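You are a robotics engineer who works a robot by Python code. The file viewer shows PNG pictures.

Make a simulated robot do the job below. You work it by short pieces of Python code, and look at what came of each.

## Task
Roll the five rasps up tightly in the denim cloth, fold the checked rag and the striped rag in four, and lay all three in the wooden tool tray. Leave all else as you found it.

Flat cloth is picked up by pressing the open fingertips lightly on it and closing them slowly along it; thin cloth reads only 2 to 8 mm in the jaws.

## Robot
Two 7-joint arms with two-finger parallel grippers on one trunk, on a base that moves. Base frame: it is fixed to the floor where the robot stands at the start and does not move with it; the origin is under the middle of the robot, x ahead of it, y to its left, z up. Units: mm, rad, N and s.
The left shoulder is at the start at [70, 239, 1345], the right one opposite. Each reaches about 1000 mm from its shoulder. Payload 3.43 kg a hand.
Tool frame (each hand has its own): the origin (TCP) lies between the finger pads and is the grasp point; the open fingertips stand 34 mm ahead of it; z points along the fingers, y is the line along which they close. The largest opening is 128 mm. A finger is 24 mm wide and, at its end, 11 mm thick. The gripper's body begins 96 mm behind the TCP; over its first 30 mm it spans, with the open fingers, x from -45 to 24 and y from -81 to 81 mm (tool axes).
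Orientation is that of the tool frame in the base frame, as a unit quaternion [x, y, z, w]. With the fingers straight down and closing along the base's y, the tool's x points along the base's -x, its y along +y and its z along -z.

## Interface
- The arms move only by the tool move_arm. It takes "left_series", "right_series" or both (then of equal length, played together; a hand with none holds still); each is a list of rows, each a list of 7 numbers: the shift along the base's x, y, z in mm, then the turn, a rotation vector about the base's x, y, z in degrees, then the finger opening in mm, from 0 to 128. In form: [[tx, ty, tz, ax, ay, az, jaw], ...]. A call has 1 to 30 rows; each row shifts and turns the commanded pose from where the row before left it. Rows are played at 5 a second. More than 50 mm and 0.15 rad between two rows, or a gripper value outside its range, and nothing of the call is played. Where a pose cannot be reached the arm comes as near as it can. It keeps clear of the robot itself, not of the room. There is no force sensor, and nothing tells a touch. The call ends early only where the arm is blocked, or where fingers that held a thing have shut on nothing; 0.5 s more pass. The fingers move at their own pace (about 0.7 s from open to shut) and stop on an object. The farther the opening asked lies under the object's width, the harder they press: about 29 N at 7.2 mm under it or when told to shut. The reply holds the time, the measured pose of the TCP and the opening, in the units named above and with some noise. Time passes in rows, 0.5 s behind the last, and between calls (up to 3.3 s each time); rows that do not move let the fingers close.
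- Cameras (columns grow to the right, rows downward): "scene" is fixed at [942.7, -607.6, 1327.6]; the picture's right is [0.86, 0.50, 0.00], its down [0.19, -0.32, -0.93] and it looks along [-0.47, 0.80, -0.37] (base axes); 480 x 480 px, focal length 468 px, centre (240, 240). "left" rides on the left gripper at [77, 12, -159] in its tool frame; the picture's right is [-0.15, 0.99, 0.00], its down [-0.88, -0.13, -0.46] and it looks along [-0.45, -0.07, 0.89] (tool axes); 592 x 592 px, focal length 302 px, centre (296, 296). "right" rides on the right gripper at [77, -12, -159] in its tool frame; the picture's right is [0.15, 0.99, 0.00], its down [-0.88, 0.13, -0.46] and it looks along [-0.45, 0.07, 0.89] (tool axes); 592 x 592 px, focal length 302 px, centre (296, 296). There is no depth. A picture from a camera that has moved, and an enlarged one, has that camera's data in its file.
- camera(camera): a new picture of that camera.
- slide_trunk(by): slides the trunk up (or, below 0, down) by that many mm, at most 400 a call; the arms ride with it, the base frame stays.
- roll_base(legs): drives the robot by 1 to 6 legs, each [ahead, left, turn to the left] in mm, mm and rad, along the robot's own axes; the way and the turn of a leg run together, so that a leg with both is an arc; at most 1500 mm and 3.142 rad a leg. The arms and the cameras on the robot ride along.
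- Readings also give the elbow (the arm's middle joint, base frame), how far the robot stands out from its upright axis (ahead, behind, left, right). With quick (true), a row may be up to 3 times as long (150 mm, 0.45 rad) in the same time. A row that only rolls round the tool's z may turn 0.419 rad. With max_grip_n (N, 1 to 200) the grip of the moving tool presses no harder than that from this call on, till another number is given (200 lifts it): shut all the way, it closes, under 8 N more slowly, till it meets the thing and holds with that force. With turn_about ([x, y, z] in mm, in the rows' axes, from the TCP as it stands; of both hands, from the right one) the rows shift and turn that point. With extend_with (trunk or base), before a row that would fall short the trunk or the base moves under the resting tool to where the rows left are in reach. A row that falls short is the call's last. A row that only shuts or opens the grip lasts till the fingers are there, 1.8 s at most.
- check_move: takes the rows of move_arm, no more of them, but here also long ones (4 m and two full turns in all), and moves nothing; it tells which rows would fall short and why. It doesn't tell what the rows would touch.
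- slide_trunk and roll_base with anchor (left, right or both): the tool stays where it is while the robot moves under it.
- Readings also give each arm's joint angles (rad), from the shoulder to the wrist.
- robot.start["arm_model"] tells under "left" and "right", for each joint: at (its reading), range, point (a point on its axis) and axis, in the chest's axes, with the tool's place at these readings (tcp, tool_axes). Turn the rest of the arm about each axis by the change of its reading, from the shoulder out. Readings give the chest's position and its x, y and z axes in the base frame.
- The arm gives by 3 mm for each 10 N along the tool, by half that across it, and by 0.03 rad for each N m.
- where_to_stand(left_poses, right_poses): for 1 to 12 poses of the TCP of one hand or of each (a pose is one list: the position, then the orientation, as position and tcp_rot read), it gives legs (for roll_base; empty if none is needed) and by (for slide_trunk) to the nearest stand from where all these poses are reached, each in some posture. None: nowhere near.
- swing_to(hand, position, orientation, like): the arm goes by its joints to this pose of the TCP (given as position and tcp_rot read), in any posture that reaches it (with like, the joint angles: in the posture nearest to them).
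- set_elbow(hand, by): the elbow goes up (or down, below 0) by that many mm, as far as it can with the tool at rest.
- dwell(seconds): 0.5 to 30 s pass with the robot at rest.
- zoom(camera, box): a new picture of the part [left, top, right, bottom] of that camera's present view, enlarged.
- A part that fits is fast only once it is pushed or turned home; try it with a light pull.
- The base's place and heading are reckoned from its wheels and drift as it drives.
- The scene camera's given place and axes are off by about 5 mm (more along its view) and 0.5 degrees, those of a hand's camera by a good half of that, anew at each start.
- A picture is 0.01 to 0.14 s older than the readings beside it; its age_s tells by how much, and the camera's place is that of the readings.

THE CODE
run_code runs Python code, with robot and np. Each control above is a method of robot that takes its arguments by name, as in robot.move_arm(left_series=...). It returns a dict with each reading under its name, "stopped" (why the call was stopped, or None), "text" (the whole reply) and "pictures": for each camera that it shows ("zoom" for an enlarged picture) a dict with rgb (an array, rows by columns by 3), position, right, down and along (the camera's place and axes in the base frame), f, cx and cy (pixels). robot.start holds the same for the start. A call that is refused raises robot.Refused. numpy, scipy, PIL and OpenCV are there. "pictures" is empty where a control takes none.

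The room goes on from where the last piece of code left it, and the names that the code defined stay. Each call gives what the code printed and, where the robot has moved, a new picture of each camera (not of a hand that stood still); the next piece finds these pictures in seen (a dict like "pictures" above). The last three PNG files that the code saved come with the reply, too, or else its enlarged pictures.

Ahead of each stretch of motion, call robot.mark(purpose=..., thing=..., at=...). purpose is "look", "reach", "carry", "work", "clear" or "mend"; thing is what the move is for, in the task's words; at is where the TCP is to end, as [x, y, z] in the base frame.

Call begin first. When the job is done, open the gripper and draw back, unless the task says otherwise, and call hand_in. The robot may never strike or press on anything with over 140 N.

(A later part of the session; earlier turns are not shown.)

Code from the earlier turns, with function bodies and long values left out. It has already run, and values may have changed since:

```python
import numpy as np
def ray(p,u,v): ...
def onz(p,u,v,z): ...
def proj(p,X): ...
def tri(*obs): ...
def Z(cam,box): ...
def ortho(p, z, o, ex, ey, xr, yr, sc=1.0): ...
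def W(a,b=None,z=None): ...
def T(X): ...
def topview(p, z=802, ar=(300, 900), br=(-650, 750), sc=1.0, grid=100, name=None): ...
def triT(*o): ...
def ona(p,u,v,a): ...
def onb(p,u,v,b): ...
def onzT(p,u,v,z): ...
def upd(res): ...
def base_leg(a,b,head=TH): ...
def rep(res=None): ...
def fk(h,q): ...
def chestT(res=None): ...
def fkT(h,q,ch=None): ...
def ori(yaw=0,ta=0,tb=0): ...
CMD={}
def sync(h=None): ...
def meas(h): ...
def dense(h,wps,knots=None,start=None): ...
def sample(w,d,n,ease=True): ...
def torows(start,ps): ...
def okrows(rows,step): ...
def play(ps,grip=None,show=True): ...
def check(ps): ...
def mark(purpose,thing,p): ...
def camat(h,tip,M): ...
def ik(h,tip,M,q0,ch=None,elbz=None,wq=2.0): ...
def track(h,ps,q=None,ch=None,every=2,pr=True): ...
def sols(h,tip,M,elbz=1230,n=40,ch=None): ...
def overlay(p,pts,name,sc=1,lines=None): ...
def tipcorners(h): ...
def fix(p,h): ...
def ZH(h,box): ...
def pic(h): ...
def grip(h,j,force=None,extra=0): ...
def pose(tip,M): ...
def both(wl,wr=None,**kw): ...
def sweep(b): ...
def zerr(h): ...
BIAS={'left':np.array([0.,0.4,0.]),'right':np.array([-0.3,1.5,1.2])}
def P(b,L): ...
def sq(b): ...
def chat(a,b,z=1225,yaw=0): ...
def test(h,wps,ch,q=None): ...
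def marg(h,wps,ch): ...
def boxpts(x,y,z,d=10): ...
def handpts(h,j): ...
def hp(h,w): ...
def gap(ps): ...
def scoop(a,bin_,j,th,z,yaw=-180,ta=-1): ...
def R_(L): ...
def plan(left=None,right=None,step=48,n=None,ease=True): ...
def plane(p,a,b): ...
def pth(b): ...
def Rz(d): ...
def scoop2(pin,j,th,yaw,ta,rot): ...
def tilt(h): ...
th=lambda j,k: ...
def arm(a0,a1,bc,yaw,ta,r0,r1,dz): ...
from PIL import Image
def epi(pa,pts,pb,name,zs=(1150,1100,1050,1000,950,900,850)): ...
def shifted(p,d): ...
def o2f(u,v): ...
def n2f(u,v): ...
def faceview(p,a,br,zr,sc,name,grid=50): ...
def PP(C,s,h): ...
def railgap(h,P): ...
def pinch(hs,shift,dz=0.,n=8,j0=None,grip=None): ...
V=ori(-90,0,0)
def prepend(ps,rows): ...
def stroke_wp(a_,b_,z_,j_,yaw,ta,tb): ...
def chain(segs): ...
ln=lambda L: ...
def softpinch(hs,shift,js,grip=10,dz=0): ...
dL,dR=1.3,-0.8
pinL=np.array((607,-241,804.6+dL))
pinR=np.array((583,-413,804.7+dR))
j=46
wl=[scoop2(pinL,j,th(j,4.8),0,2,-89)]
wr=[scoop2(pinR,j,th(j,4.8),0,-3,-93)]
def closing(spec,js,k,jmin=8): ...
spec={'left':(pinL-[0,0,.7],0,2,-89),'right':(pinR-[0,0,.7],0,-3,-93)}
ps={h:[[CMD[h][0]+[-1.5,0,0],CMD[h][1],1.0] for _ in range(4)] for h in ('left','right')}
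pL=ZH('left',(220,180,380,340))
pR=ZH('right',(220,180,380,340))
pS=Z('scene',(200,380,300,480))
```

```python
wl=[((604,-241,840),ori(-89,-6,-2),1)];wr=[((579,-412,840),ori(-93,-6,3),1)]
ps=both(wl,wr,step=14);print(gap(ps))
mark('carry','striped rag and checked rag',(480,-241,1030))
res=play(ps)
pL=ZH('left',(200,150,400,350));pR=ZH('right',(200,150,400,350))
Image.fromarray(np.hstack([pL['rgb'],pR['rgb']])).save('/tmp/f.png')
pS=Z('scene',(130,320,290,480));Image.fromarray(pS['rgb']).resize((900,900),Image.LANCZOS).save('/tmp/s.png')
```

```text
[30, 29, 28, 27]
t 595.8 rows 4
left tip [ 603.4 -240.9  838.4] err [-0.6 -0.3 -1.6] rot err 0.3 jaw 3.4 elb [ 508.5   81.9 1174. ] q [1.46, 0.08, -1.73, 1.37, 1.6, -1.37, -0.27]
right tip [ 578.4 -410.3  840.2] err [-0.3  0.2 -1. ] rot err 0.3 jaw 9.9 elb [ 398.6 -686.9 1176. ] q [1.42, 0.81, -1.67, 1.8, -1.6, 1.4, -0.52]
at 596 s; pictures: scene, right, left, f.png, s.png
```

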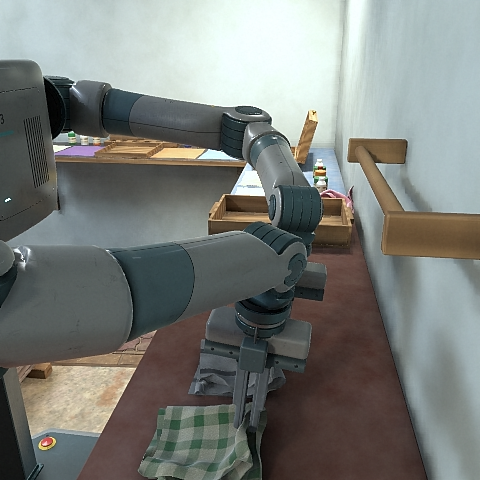

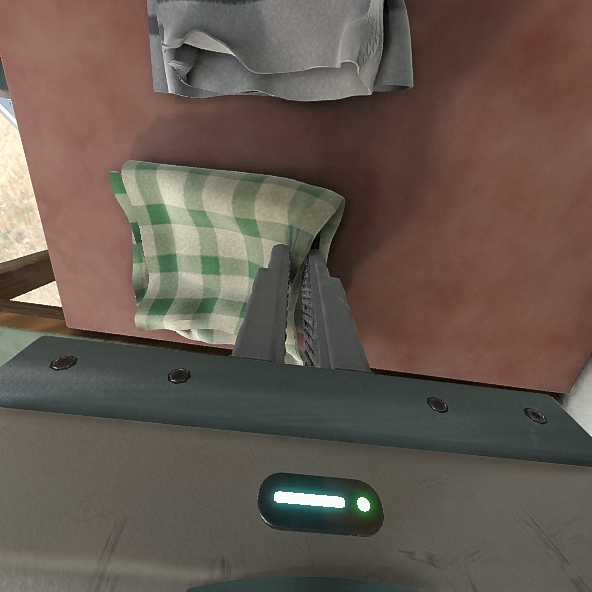

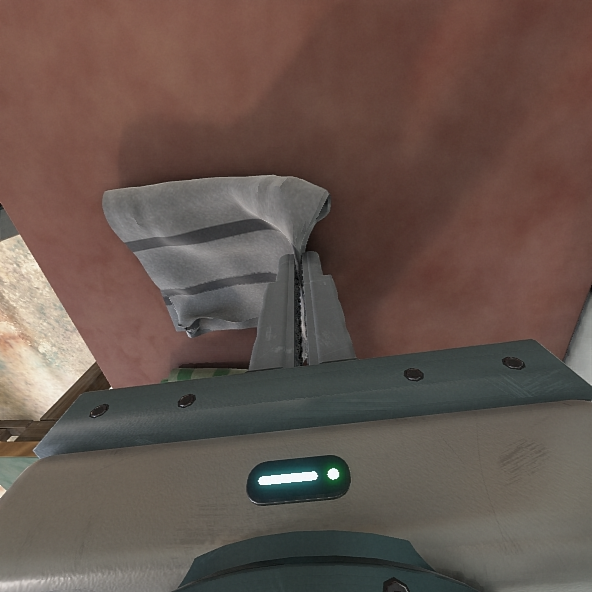

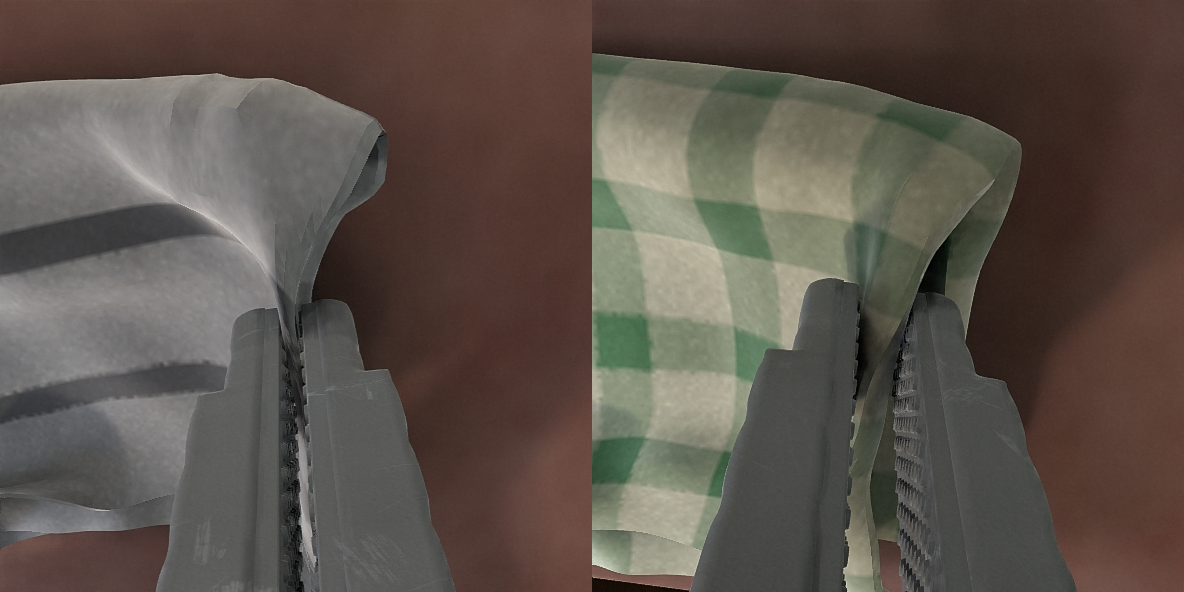

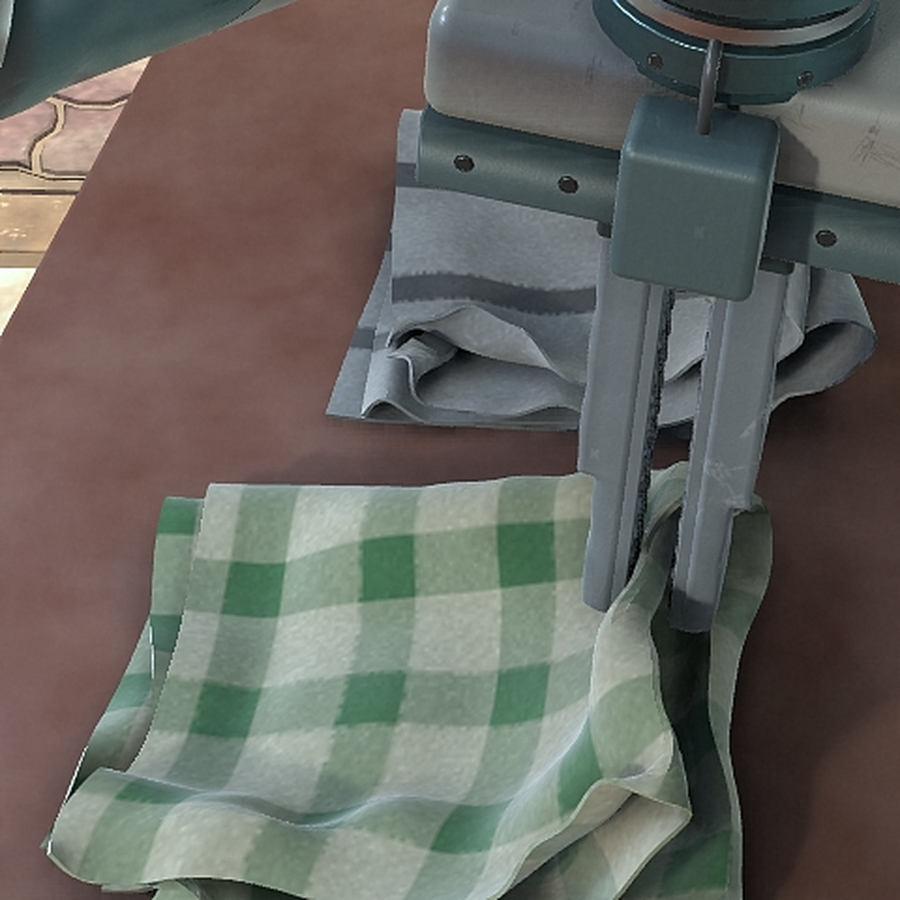

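```python
pR=ZH('right',(300,0,430,130));Image.fromarray(pR['rgb']).resize((800,800),Image.LANCZOS).save('/tmp/r.png')
pL=ZH('left',(270,170,370,270));Image.fromarray(pL['rgb']).resize((800,800),Image.LANCZOS).save('/tmp/l.png')
pS=Z('scene',(240,350,300,410));Image.fromarray(pS['rgb']).resize((800,800),Image.LANCZOS).save('/tmp/s.png')
print(triT((pic('right'),412,86),(seen['scene'],284.5,382)))
```

```text
(array([ 629.5, -302.9,  834.8]), [2.1, 2.1])
at 596 s; pictures: r.png, l.png, s.png
```

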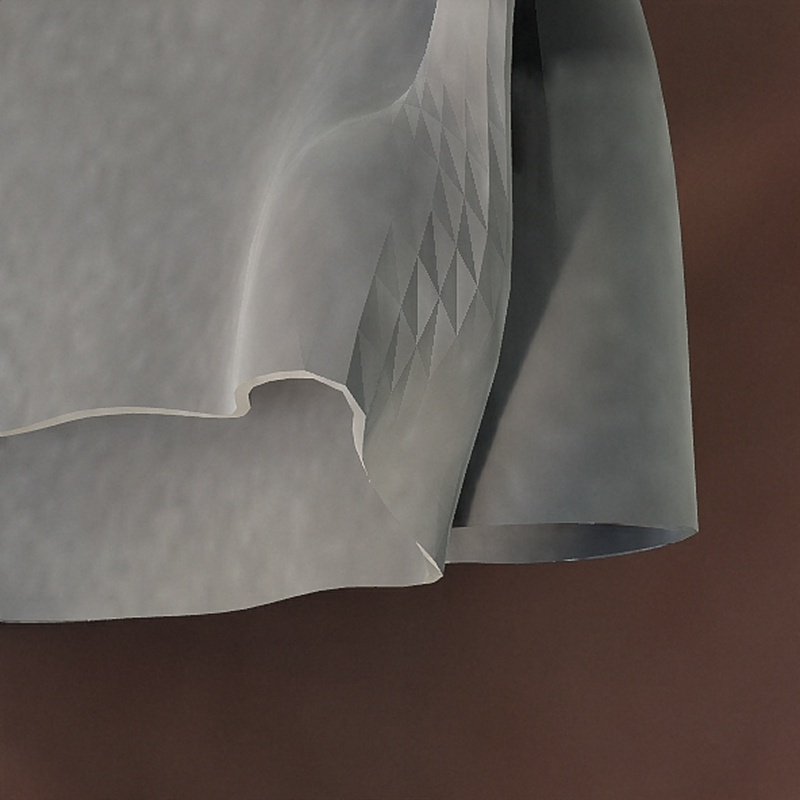

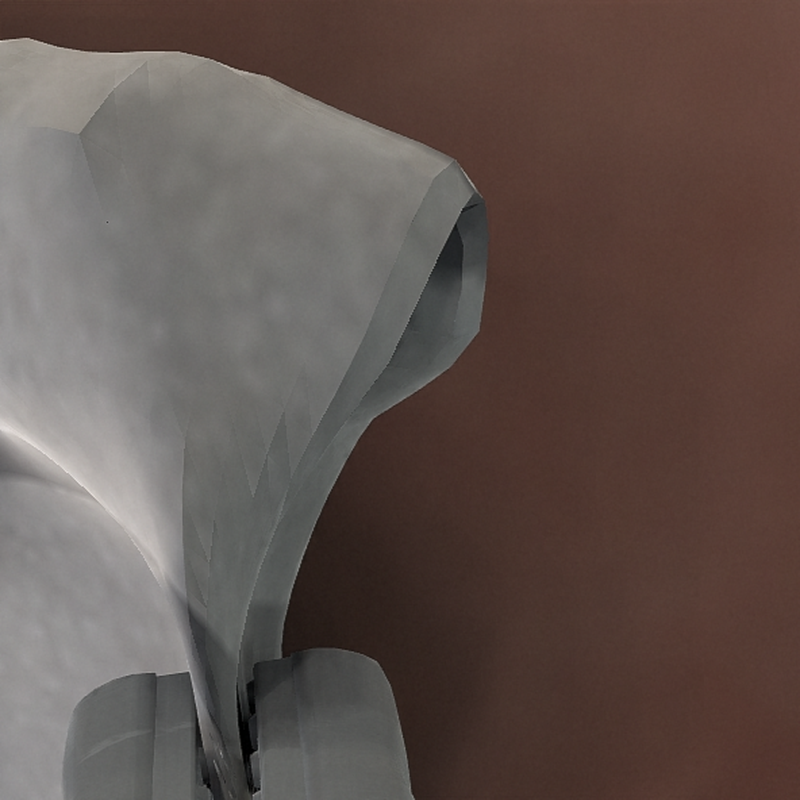

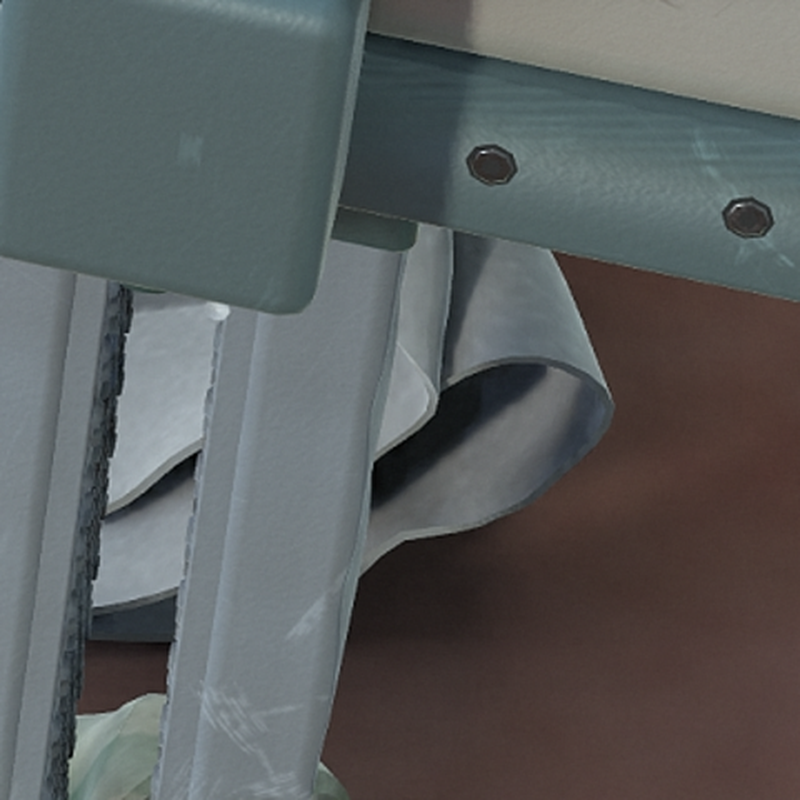

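```python
wl=[((613,-241,824),ori(-89,-6,-2),1),((622,-241,814),ori(-89,-6,-2),1)]
wr=[((588,-412,824),ori(-93,-6,3),1),((596,-412,814),ori(-93,-6,3),1)]
p1_=both(wl,wr,step=14)
rows={h:list(p1_[h]) for h in p1_}
for h,a_,b_,M in (('left',622,-241,ori(-89,-4,-2)),('right',596,-412,ori(-93,-4,3))):
    r=rows[h][-1];rows[h]+=[[r[0],r[1],22.]]+[[np.array((a_+da,b_,z_))+BIAS[h],M,j_] for da,z_,j_ in ((-2,824,40.),(-5,834,58.),(-6,838,58.))]
print(gap(rows),railgap('left',rows['left']));check(rows)
mark('mend','striped rag and checked rag',(616,-241,838))
res=play(rows,grip=200)
pL=ZH('left',(100,80,500,480));pR=ZH('right',(100,80,500,480))
A=topview(pL,812,(430,690),(-330,-160),3,20);B=topview(pR,812,(430,690),(-510,-340),3,20)
im=Image.new('RGB',(A.size[0]+B.size[0],A.size[1]));im.paste(A,(0,0));im.paste(B,(A.size[0],0));im.save('/tmp/f.png')
pS=Z('scene',(130,320,290,480));Image.fromarray(pS['rgb']).resize((900,900),Image.LANCZOS).save('/tmp/s.png')
```

```text
[27, 27, 27, 27, 27, 27, 27, 27] [34, 27, 20, 16, 16, 31, 35, 36]
8 rows: every row is in reach
t 598.1 rows 8
left tip [ 616.  -240.8  836.4] err [-0.  -0.2 -1.6] rot err 0.2 jaw 58.1 elb [ 508.7   79.6 1174. ] q [1.46, 0.07, -1.73, 1.36, 1.57, -1.36, -0.27]
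right tip [ 589.3 -410.3  838.4] err [-0.4  0.2 -0.8] rot err 0.4 jaw 58.1 elb [ 399.9 -686.4 1178. ] q [1.43, 0.81, -1.68, 1.79, -1.63, 1.37, -0.53]
at 598 s; pictures: scene, right, left, f.png, s.png
```

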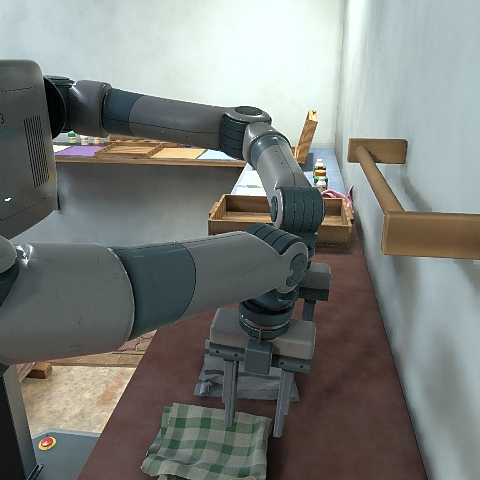

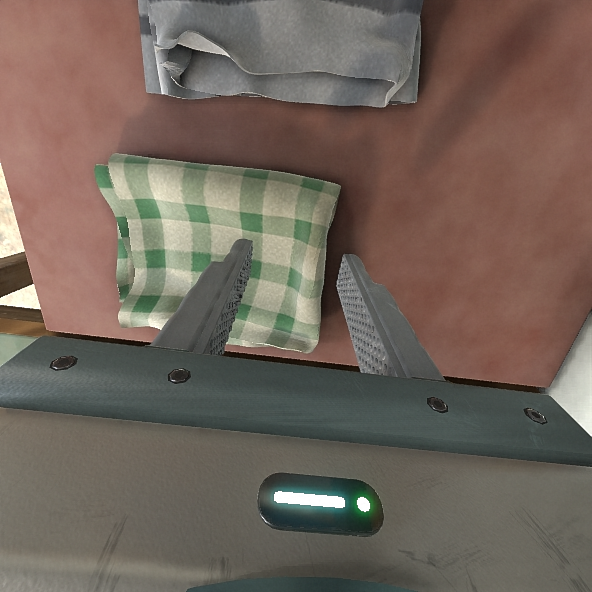

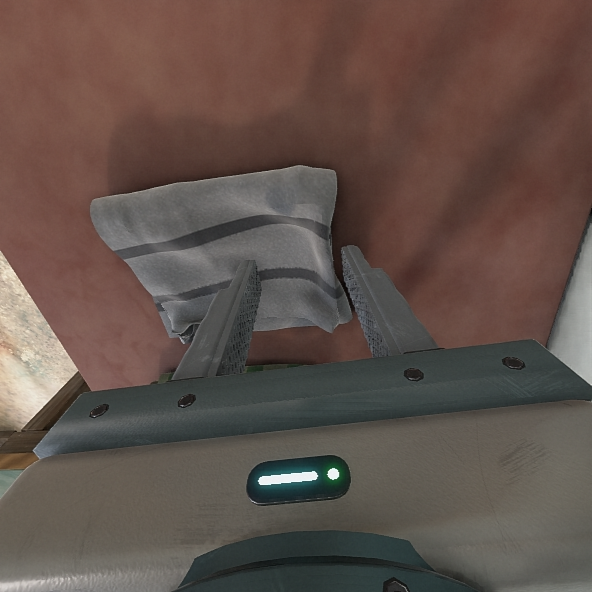

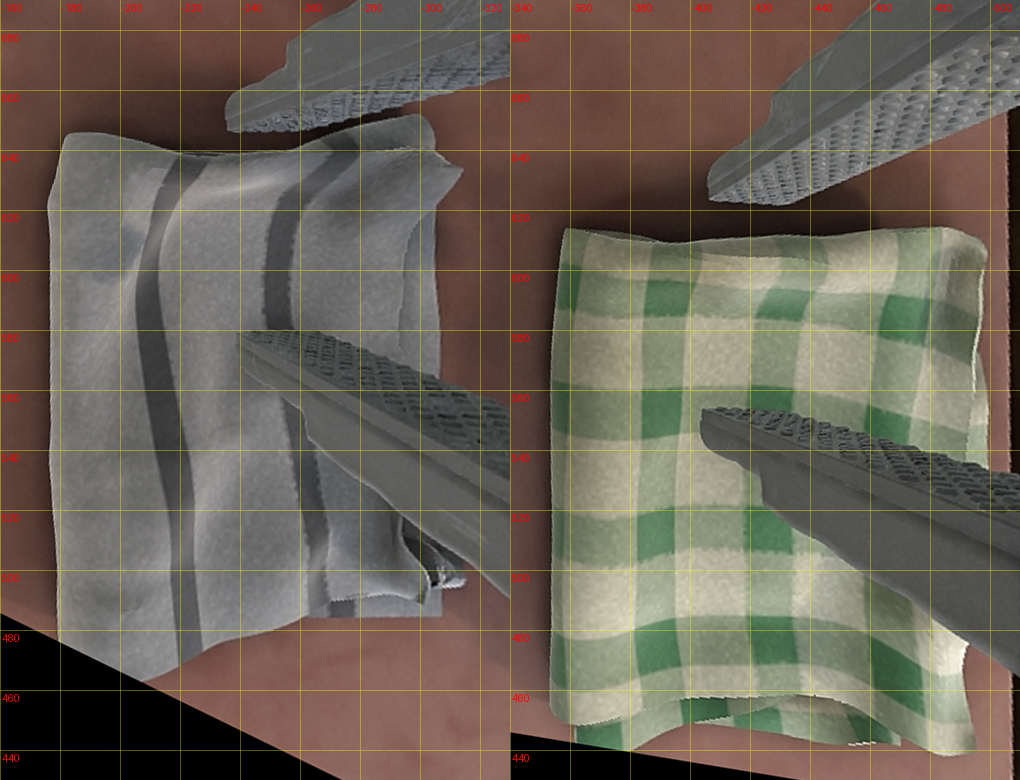

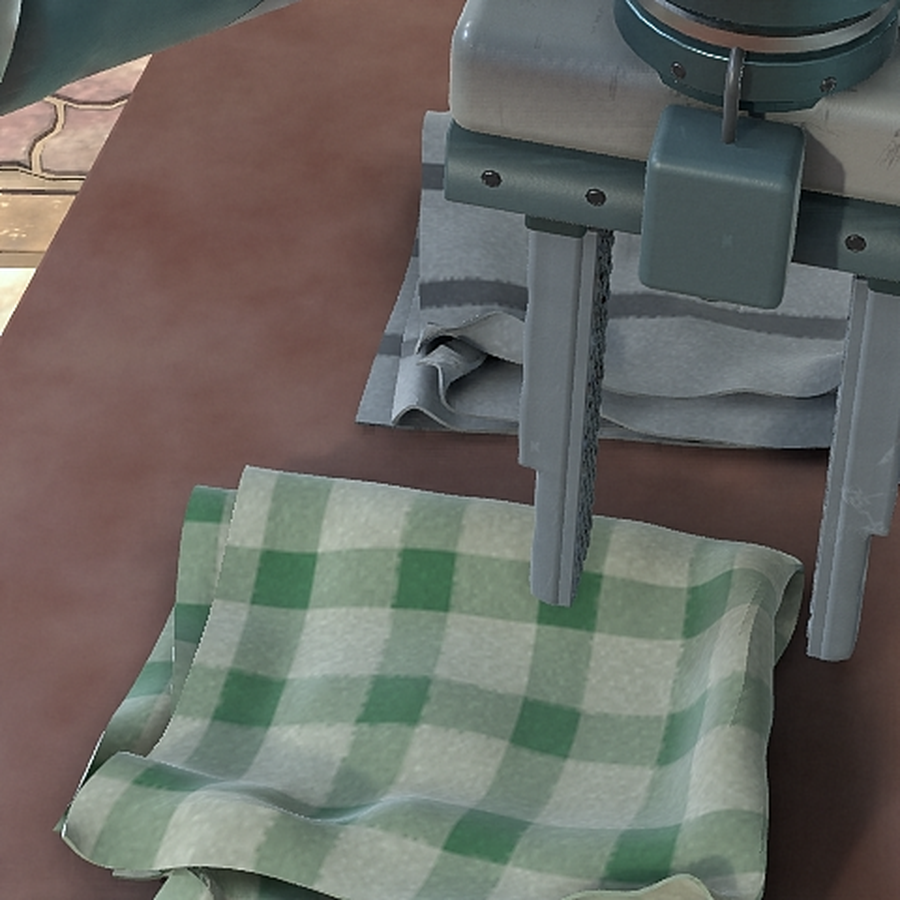

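```python
dL,dR=1.6,-0.4
pinL=np.array((589,-241,802.6+dL));pinR=np.array((560,-412,802.7+dR));j=57
wl=[scoop2(pinL,j,th(j,3.6),0,2,-89)];wr=[scoop2(pinR,j,th(j,3.6),0,-3,-91)]
ps=both(wl,wr,step=14);print(gap(ps))
mark('reach','striped rag and checked rag',wl[0][0])
res=play(ps)
spec={'left':(pinL,0,2,-89),'right':(pinR,0,-3,-91)}
ps=closing(spec,[52,47,42,37,32,27,22,18,14],3.6,jmin=14);print(gap(ps));res=play(ps)
pL=ZH('left',(220,180,380,340));pR=ZH('right',(220,180,380,340))
Image.fromarray(np.hstack([pL['rgb'],pR['rgb']])).save('/tmp/f.png')
pS=Z('scene',(180,380,280,480));Image.fromarray(pS['rgb']).resize((800,800),Image.LANCZOS).save('/tmp/s.png')
```

```text
[27, 28, 28, 29]
t 599.4 rows 4
left tip [ 617.7 -240.2  802.6] err [ 0.3 -0.1 -0.1] rot err 0.3 jaw 58.1 elb [ 506.2   76.3 1157. ] q [1.42, 0.06, -1.77, 1.33, 1.53, -1.31, -0.27]
right tip [ 587.9 -409.9  802.6] err [-0.3  1.1  0.6] rot err 0.3 jaw 58.5 elb [ 398.9 -683.8 1160. ] q [1.37, 0.8, -1.7, 1.78, -1.7, 1.31, -0.55]
[28, 28, 28, 28, 28, 28, 29, 29, 29]
t 601.6 rows 9
left tip [ 596.6 -240.2  803.2] err [ 0.7  0.3 -0. ] rot err 0.3 jaw 13.3 elb [ 504.9   75.8 1150. ] q [1.4, 0.06, -1.74, 1.32, 1.6, -1.35, -0.31]
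right tip [ 567.5 -409.9  803.1] err [0.9 0.7 0.6] rot err 0.2 jaw 13.3 elb [ 399.6 -681.9 1159. ] q [1.37, 0.8, -1.7, 1.77, -1.62, 1.36, -0.57]
at 602 s; pictures: scene, right, left, f.png, s.png
```

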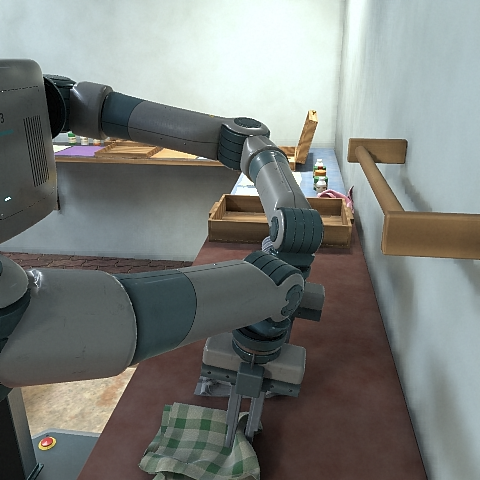

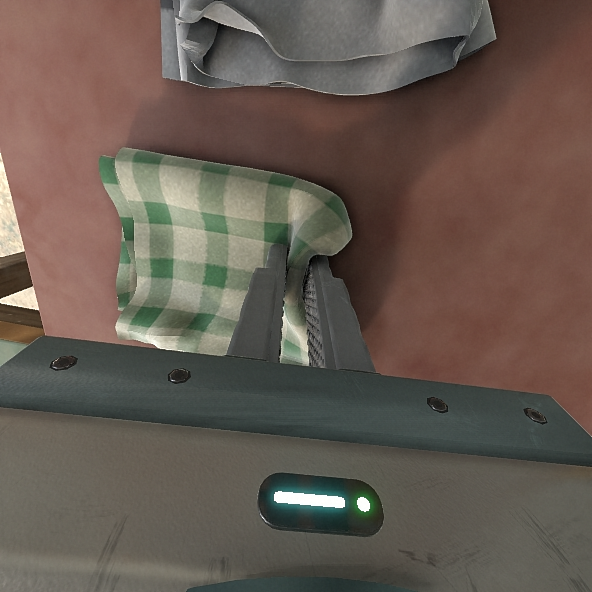

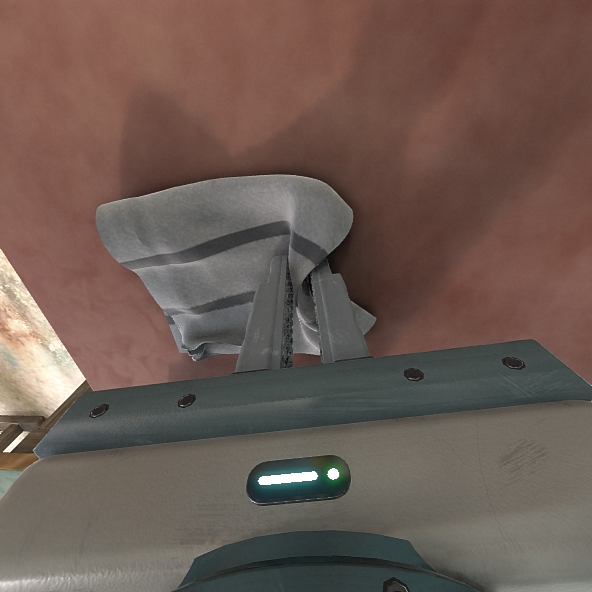

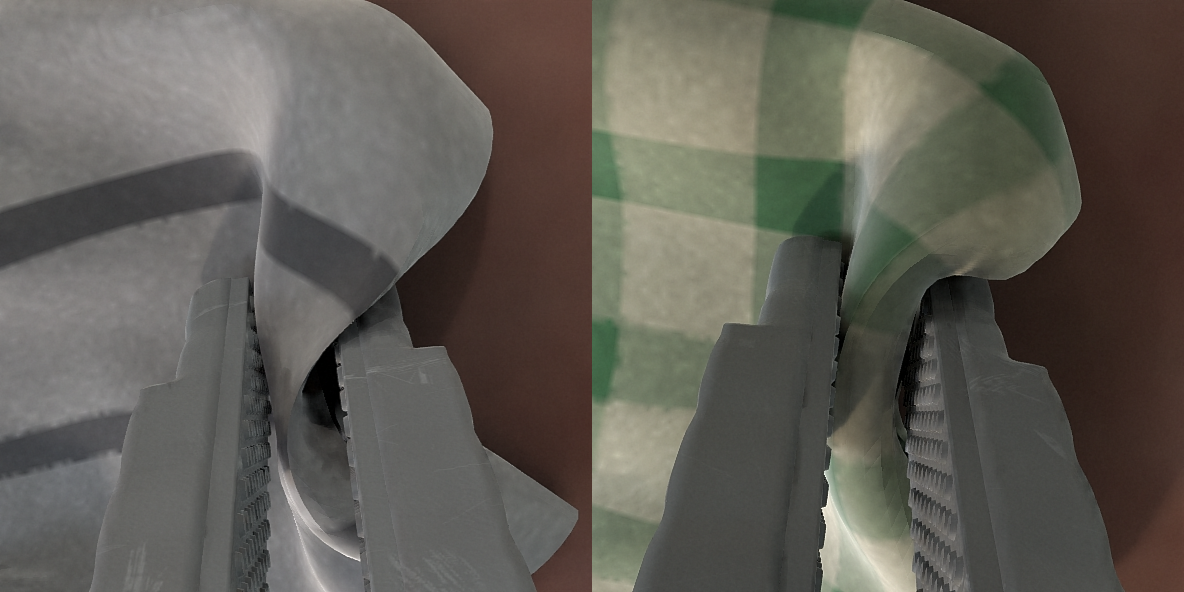

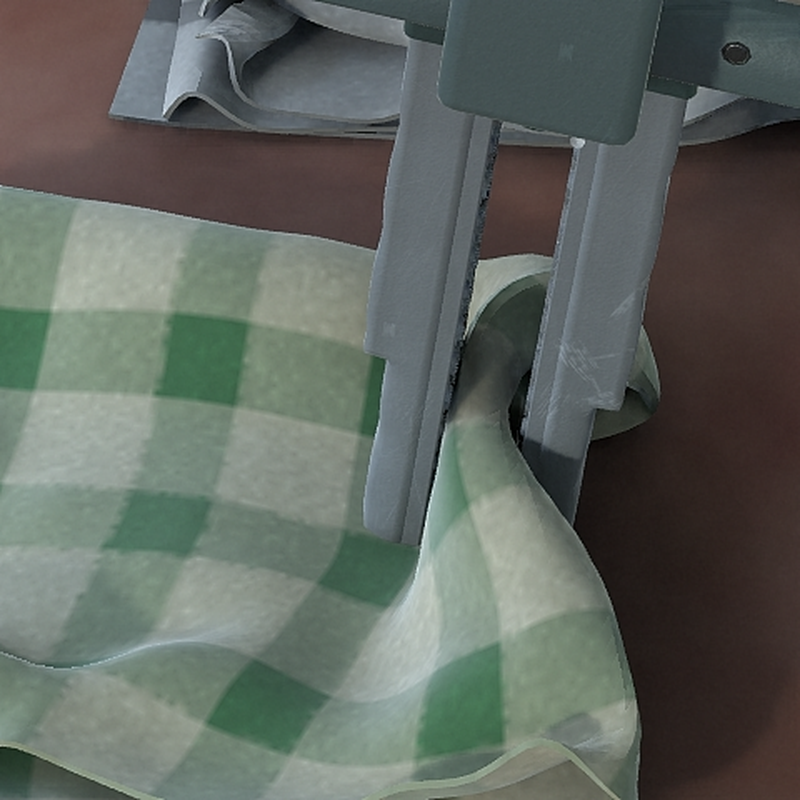

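```python
ps={h:[[CMD[h][0]+[-2.5,0,1],CMD[h][1],1.0] for _ in range(4)] for h in ('left','right')}
res=play(ps,grip=14)
wl=[((584,-241,848),ori(-89,-5,-2),1)];wr=[((555,-412,848),ori(-91,-5,3),1)]
ps=both(wl,wr,step=16);print(gap(ps))
mark('carry','striped rag and checked rag',(480,-241,1030))
res=play(ps)
pL=ZH('left',(200,150,400,350));pR=ZH('right',(200,150,400,350))
Image.fromarray(np.hstack([pL['rgb'],pR['rgb']])).save('/tmp/f.png')
pS=Z('scene',(130,320,290,480));Image.fromarray(pS['rgb']).resize((900,900),Image.LANCZOS).save('/tmp/s.png')
```

```text
t 602.5 rows 4
left tip [ 593.1 -240.1  804.5] err [-0.3  0.4  0.3] rot err 0.2 jaw 6.5 elb [ 504.9   75.7 1151. ] q [1.4, 0.06, -1.74, 1.33, 1.6, -1.36, -0.3]
right tip [ 563.3 -410.   803.8] err [-0.8  0.6  0.3] rot err 0.2 jaw 4.9 elb [ 397.9 -683.4 1159. ] q [1.37, 0.8, -1.7, 1.78, -1.62, 1.36, -0.57]
[28, 28, 27, 27]
t 603.9 rows 4
left tip [ 583.9 -240.2  847.1] err [-0.1  0.4 -0.9] rot err 0.3 jaw 5.7 elb [ 509.7   90.  1185. ] q [1.48, 0.1, -1.74, 1.47, 1.59, -1.36, -0.19]
right tip [ 554.3 -409.7  848.7] err [-0.4  0.8 -0.5] rot err 0.4 jaw 4.9 elb [ 388.2 -698.9 1184. ] q [1.44, 0.85, -1.69, 1.91, -1.62, 1.39, -0.5]
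at 604 s; pictures: scene, right, left, f.png, s.png
```

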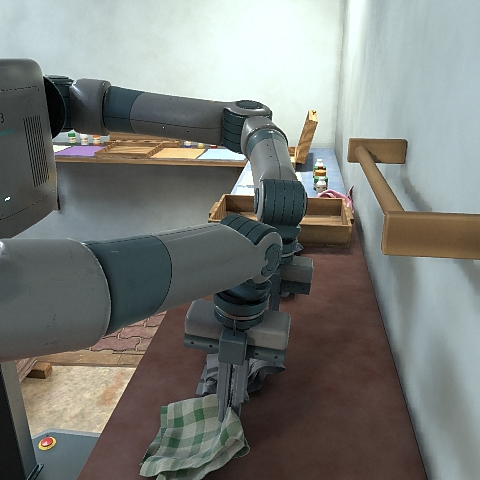

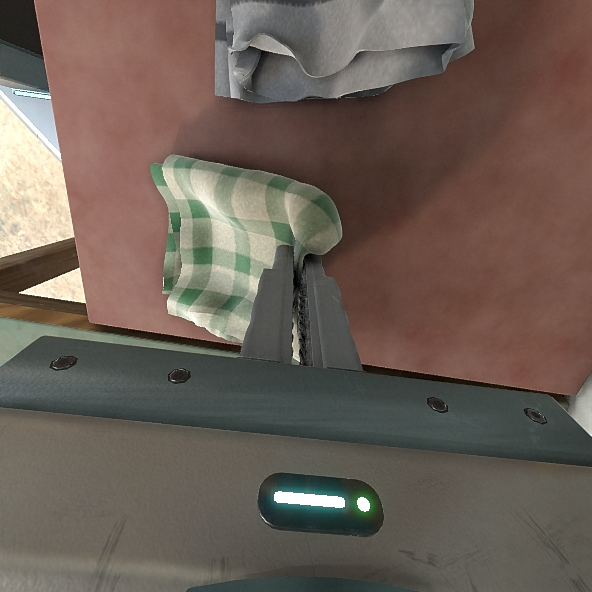

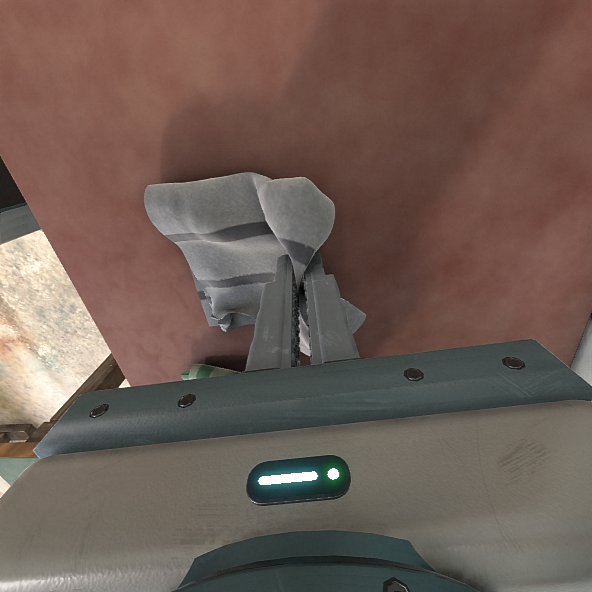

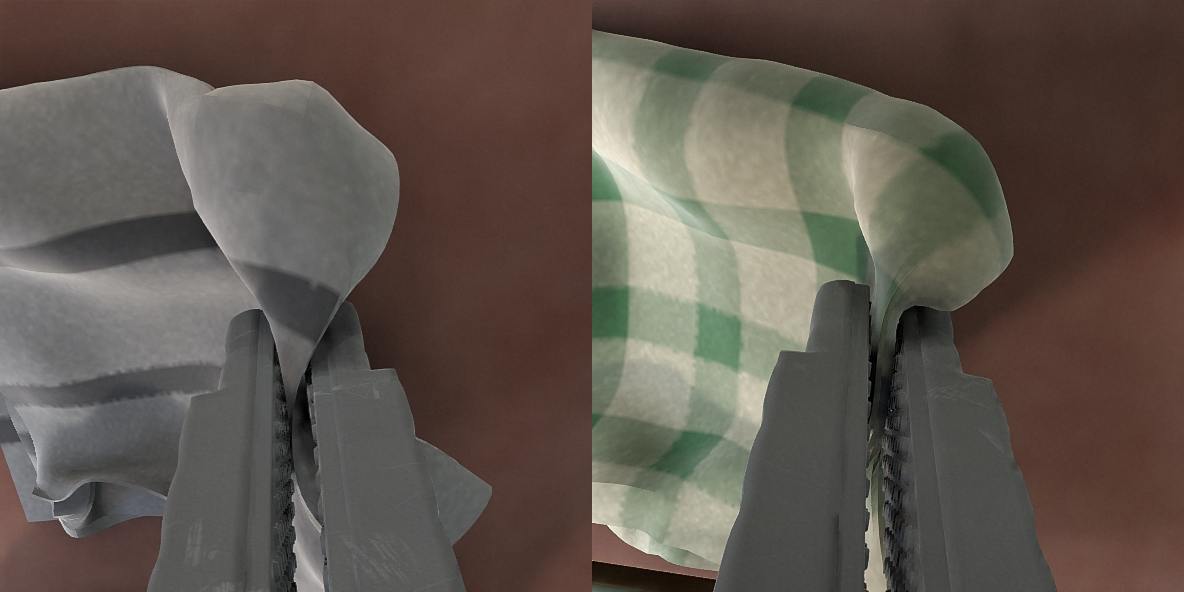

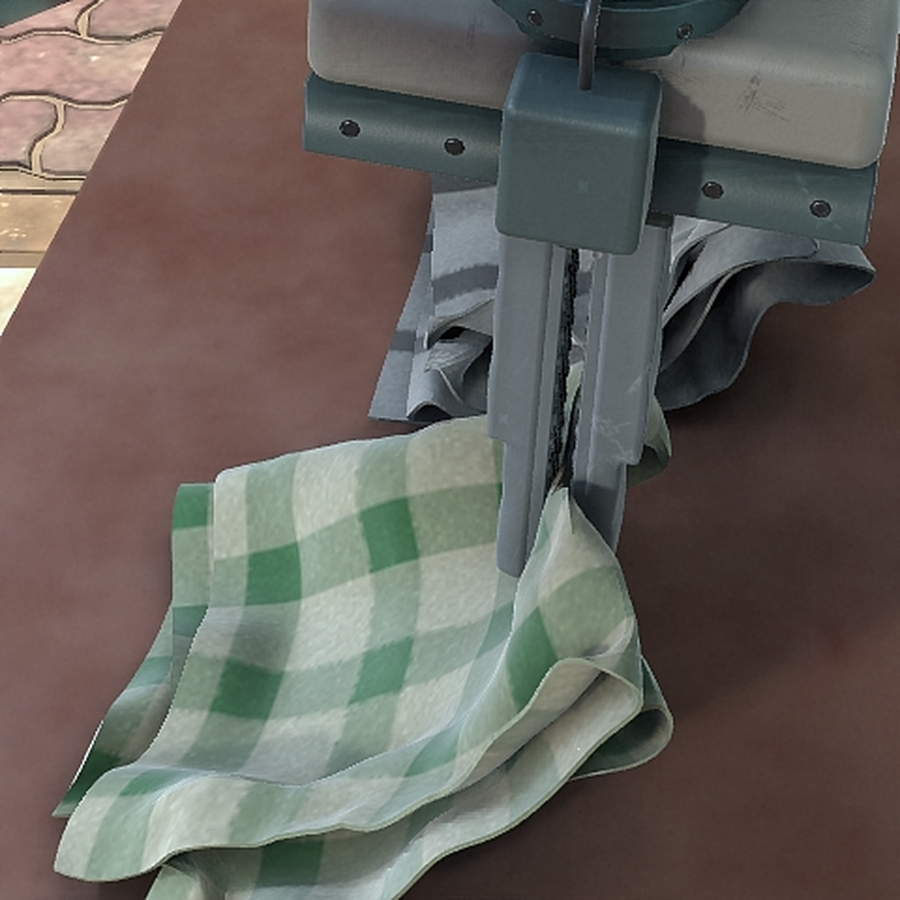

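```python
wl=[((560,-232,915),ori(-89,-2,-2),1),((560,-170,1005),ori(-90,0,-1),1),((590,-80,1030),V,1)]
wr=[((525,-410,915),ori(-91,-2,3),1),((480,-375,1005),ori(-90,0,2),1),((460,-300,1030),V,1)]
ps=both(wl,wr,step=36);print(gap(ps),min(railgap('left',ps['left'])));check(ps)
res=play(ps)
pS=Z('scene',(110,200,300,390));Image.fromarray(pS['rgb']).resize((900,900),Image.LANCZOS).save('/tmp/s.png')
print(base_leg(26,420))
```

```text
[27, 28, 33, 39, 50, 62, 72, 82, 89, 94, 97] 71
11 rows: every row is in reach
t 606.7 rows 11
left tip [ 590.1  -79.2 1028.8] err [ 0.1  0.4 -1.2] rot err 0.2 jaw 5.7 elb [ 473.2  241.7 1299. ] q [1.76, 0.46, -1.62, 1.8, 1.74, -1.56, -0.24]
right tip [ 459.9 -297.3 1030.9] err [ 0.2  1.2 -0.3] rot err 0.3 jaw 4.9 elb [ 436.3 -635.5 1295. ] q [1.76, 0.66, -1.55, 2.27, -1.38, 1.57, 0.04]
[13.537748661950642, 580.3801790053594, -0.0035555890492814934]
at 607 s; pictures: scene, right, left, s.png
```

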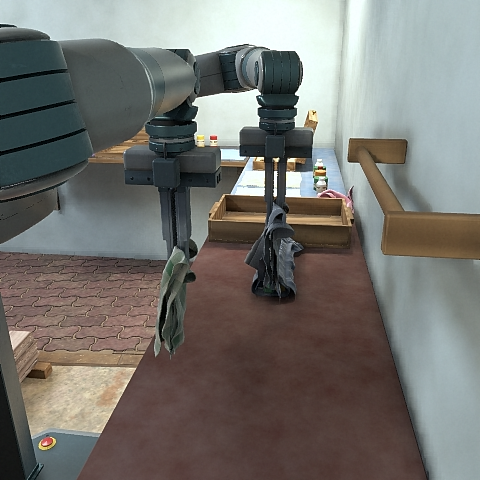

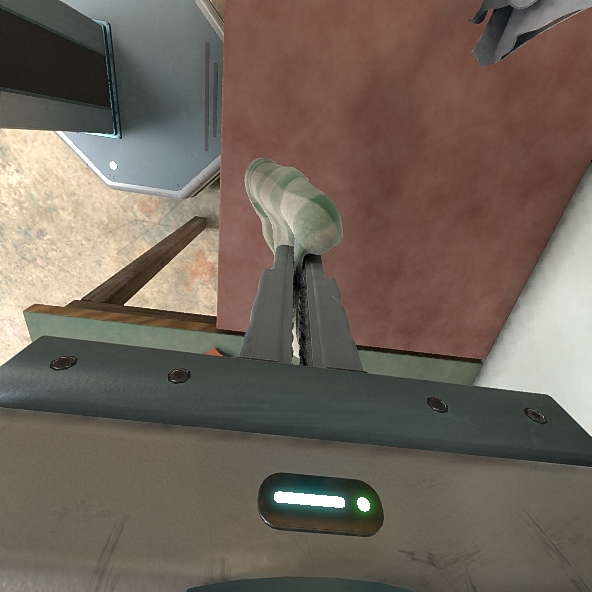

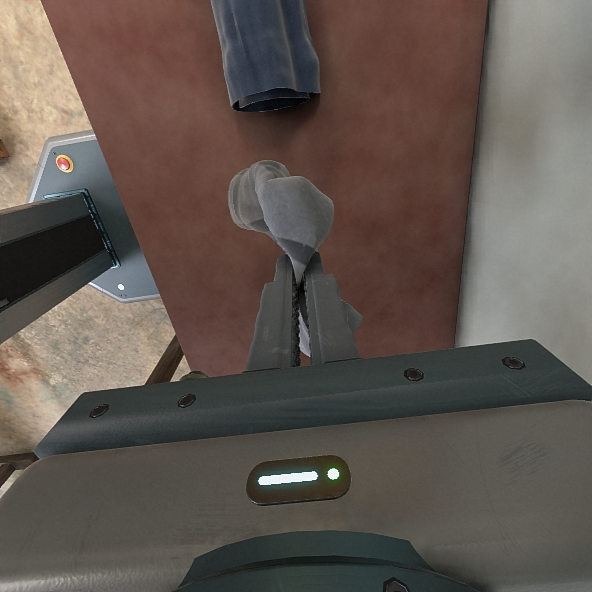

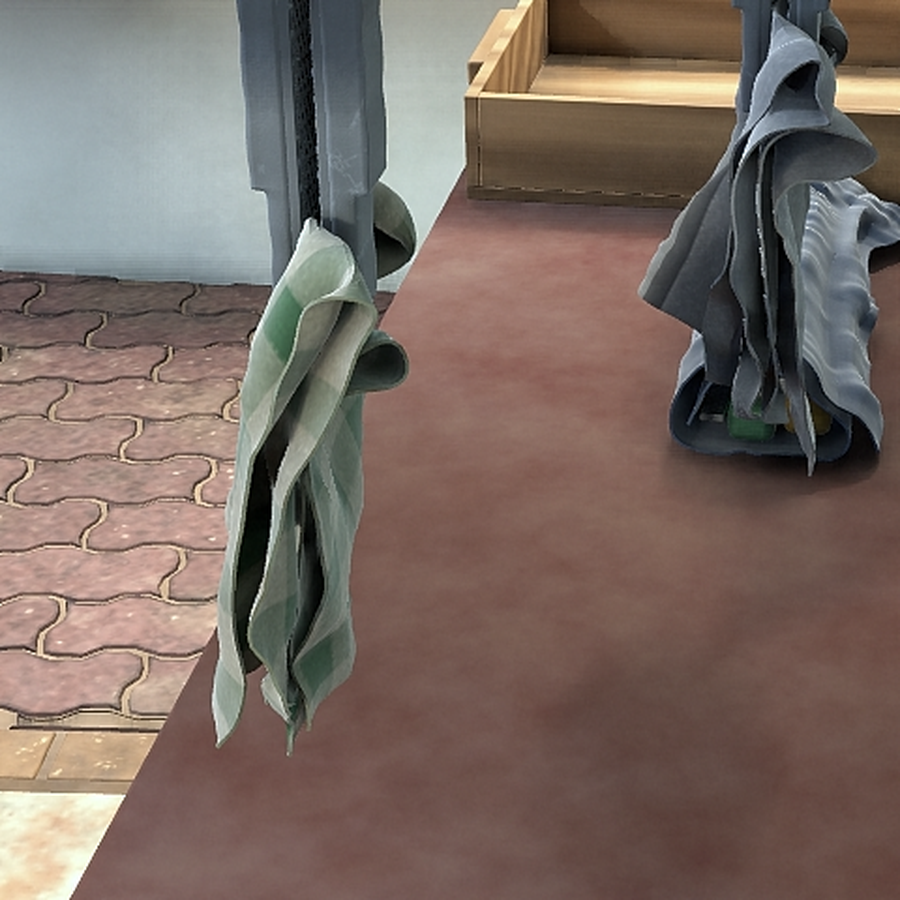

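```python
robot.mark(purpose='carry',thing='striped rag and checked rag',at=(W(603,500,1064)).round(0).tolist())
res=upd(robot.roll_base(legs=[base_leg(26,420)]));print(res['stopped']);sync();rep()
pS=Z('scene',(190,130,370,310));Image.fromarray(pS['rgb']).resize((900,900),Image.LANCZOS).save('/tmp/s.png')
```

```text
None
t 610.4 stopped None
left T [ 597.3  523.1 1062.8] jaw 5.7 x [-0.01, 1.0, -0.0] z [0.0, -0.0, -1.0] elb [ 477.2  844.5 1299. ] q [1.76, 0.46, -1.62, 1.8, 1.74, -1.56, -0.24]
right T [ 469.5  303.5 1064.5] jaw 4.9 x [-0.01, 1.0, 0.01] z [-0.0, 0.01, -1.0] elb [ 449.7  -33.4 1294. ] q [1.76, 0.66, -1.55, 2.27, -1.38, 1.57, 0.04]
base [ 19.9 439.3] 0.017 chest z 1226.7
at 610 s; pictures: scene, right, left, s.png
```

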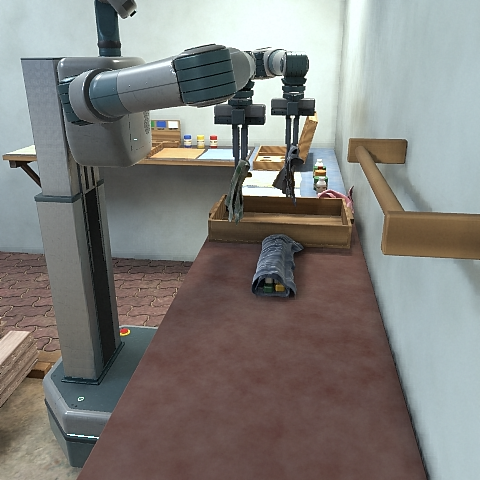

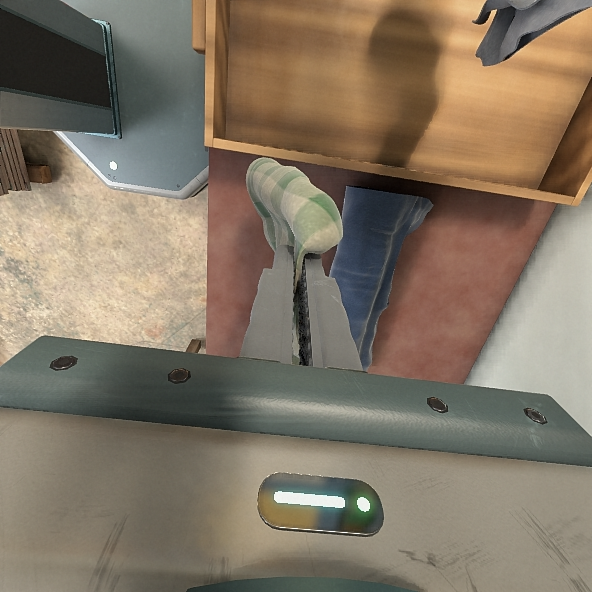

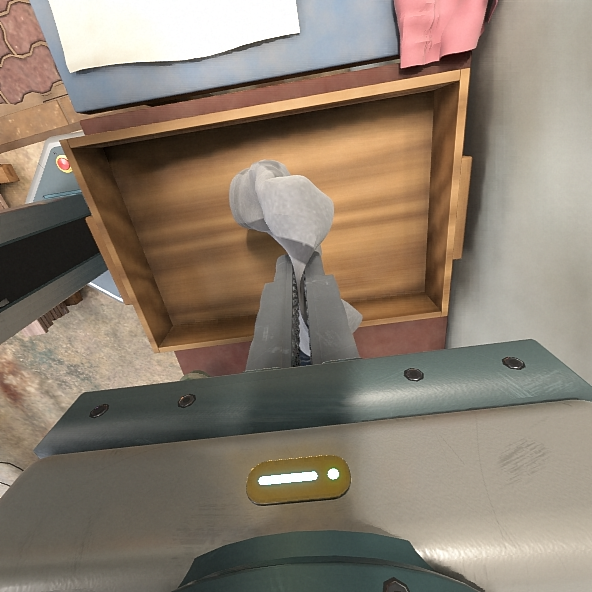

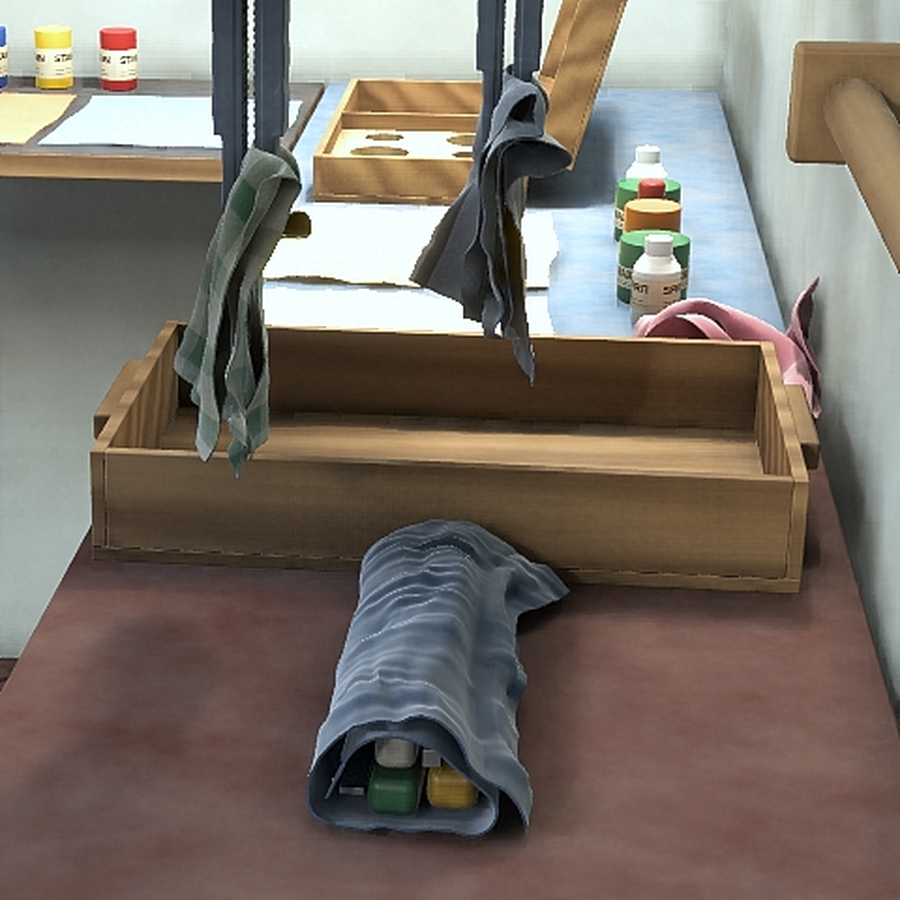

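```python
pL=pic('left');pR=pic('right');sc=seen['scene']
for nm,l_,r_ in [('rim out NR',(155,352),(205,146)),('rim out FR',(447,316),(578,206)),('rim in NR',(160,345),(214,139)),('rim in FR',(441,310),(572,196)),('floor NR',(173,324),(226,138)),('floor FR',(425,291),(540,188))]:
    print(nm,triT((pL,*l_),(pR,*r_)))
A=topview(pL,872,(320,840),(330,690),1.6,50);B=topview(pL,810,(320,840),(330,690),1.6,50)
im=Image.new('RGB',(A.size[0]*2,A.size[1]));im.paste(A,(0,0));im.paste(B,(A.size[0],0));im.save('/tmp/f.png')
pR2=ZH('right',(442,0,592,150));Image.fromarray(pR2['rgb']).save('/tmp/r.png')
```

```text
rim out NR (array([363.4, 360.6, 867.9]), [0.7, 0.7])
rim out FR (array([781.3, 366.6, 873. ]), [1.7, 1.7])
rim in NR (array([371.5, 368.5, 862.9]), [0.9, 0.9])
rim in FR (array([773.7, 375.1, 868.3]), [0.7, 0.7])
floor NR (array([372.7, 370.7, 809.9]), [0.4, 0.4])
floor FR (array([772.6, 377.8, 816.4]), [1.8, 1.8])
at 613 s; pictures: f.png, r.png
```

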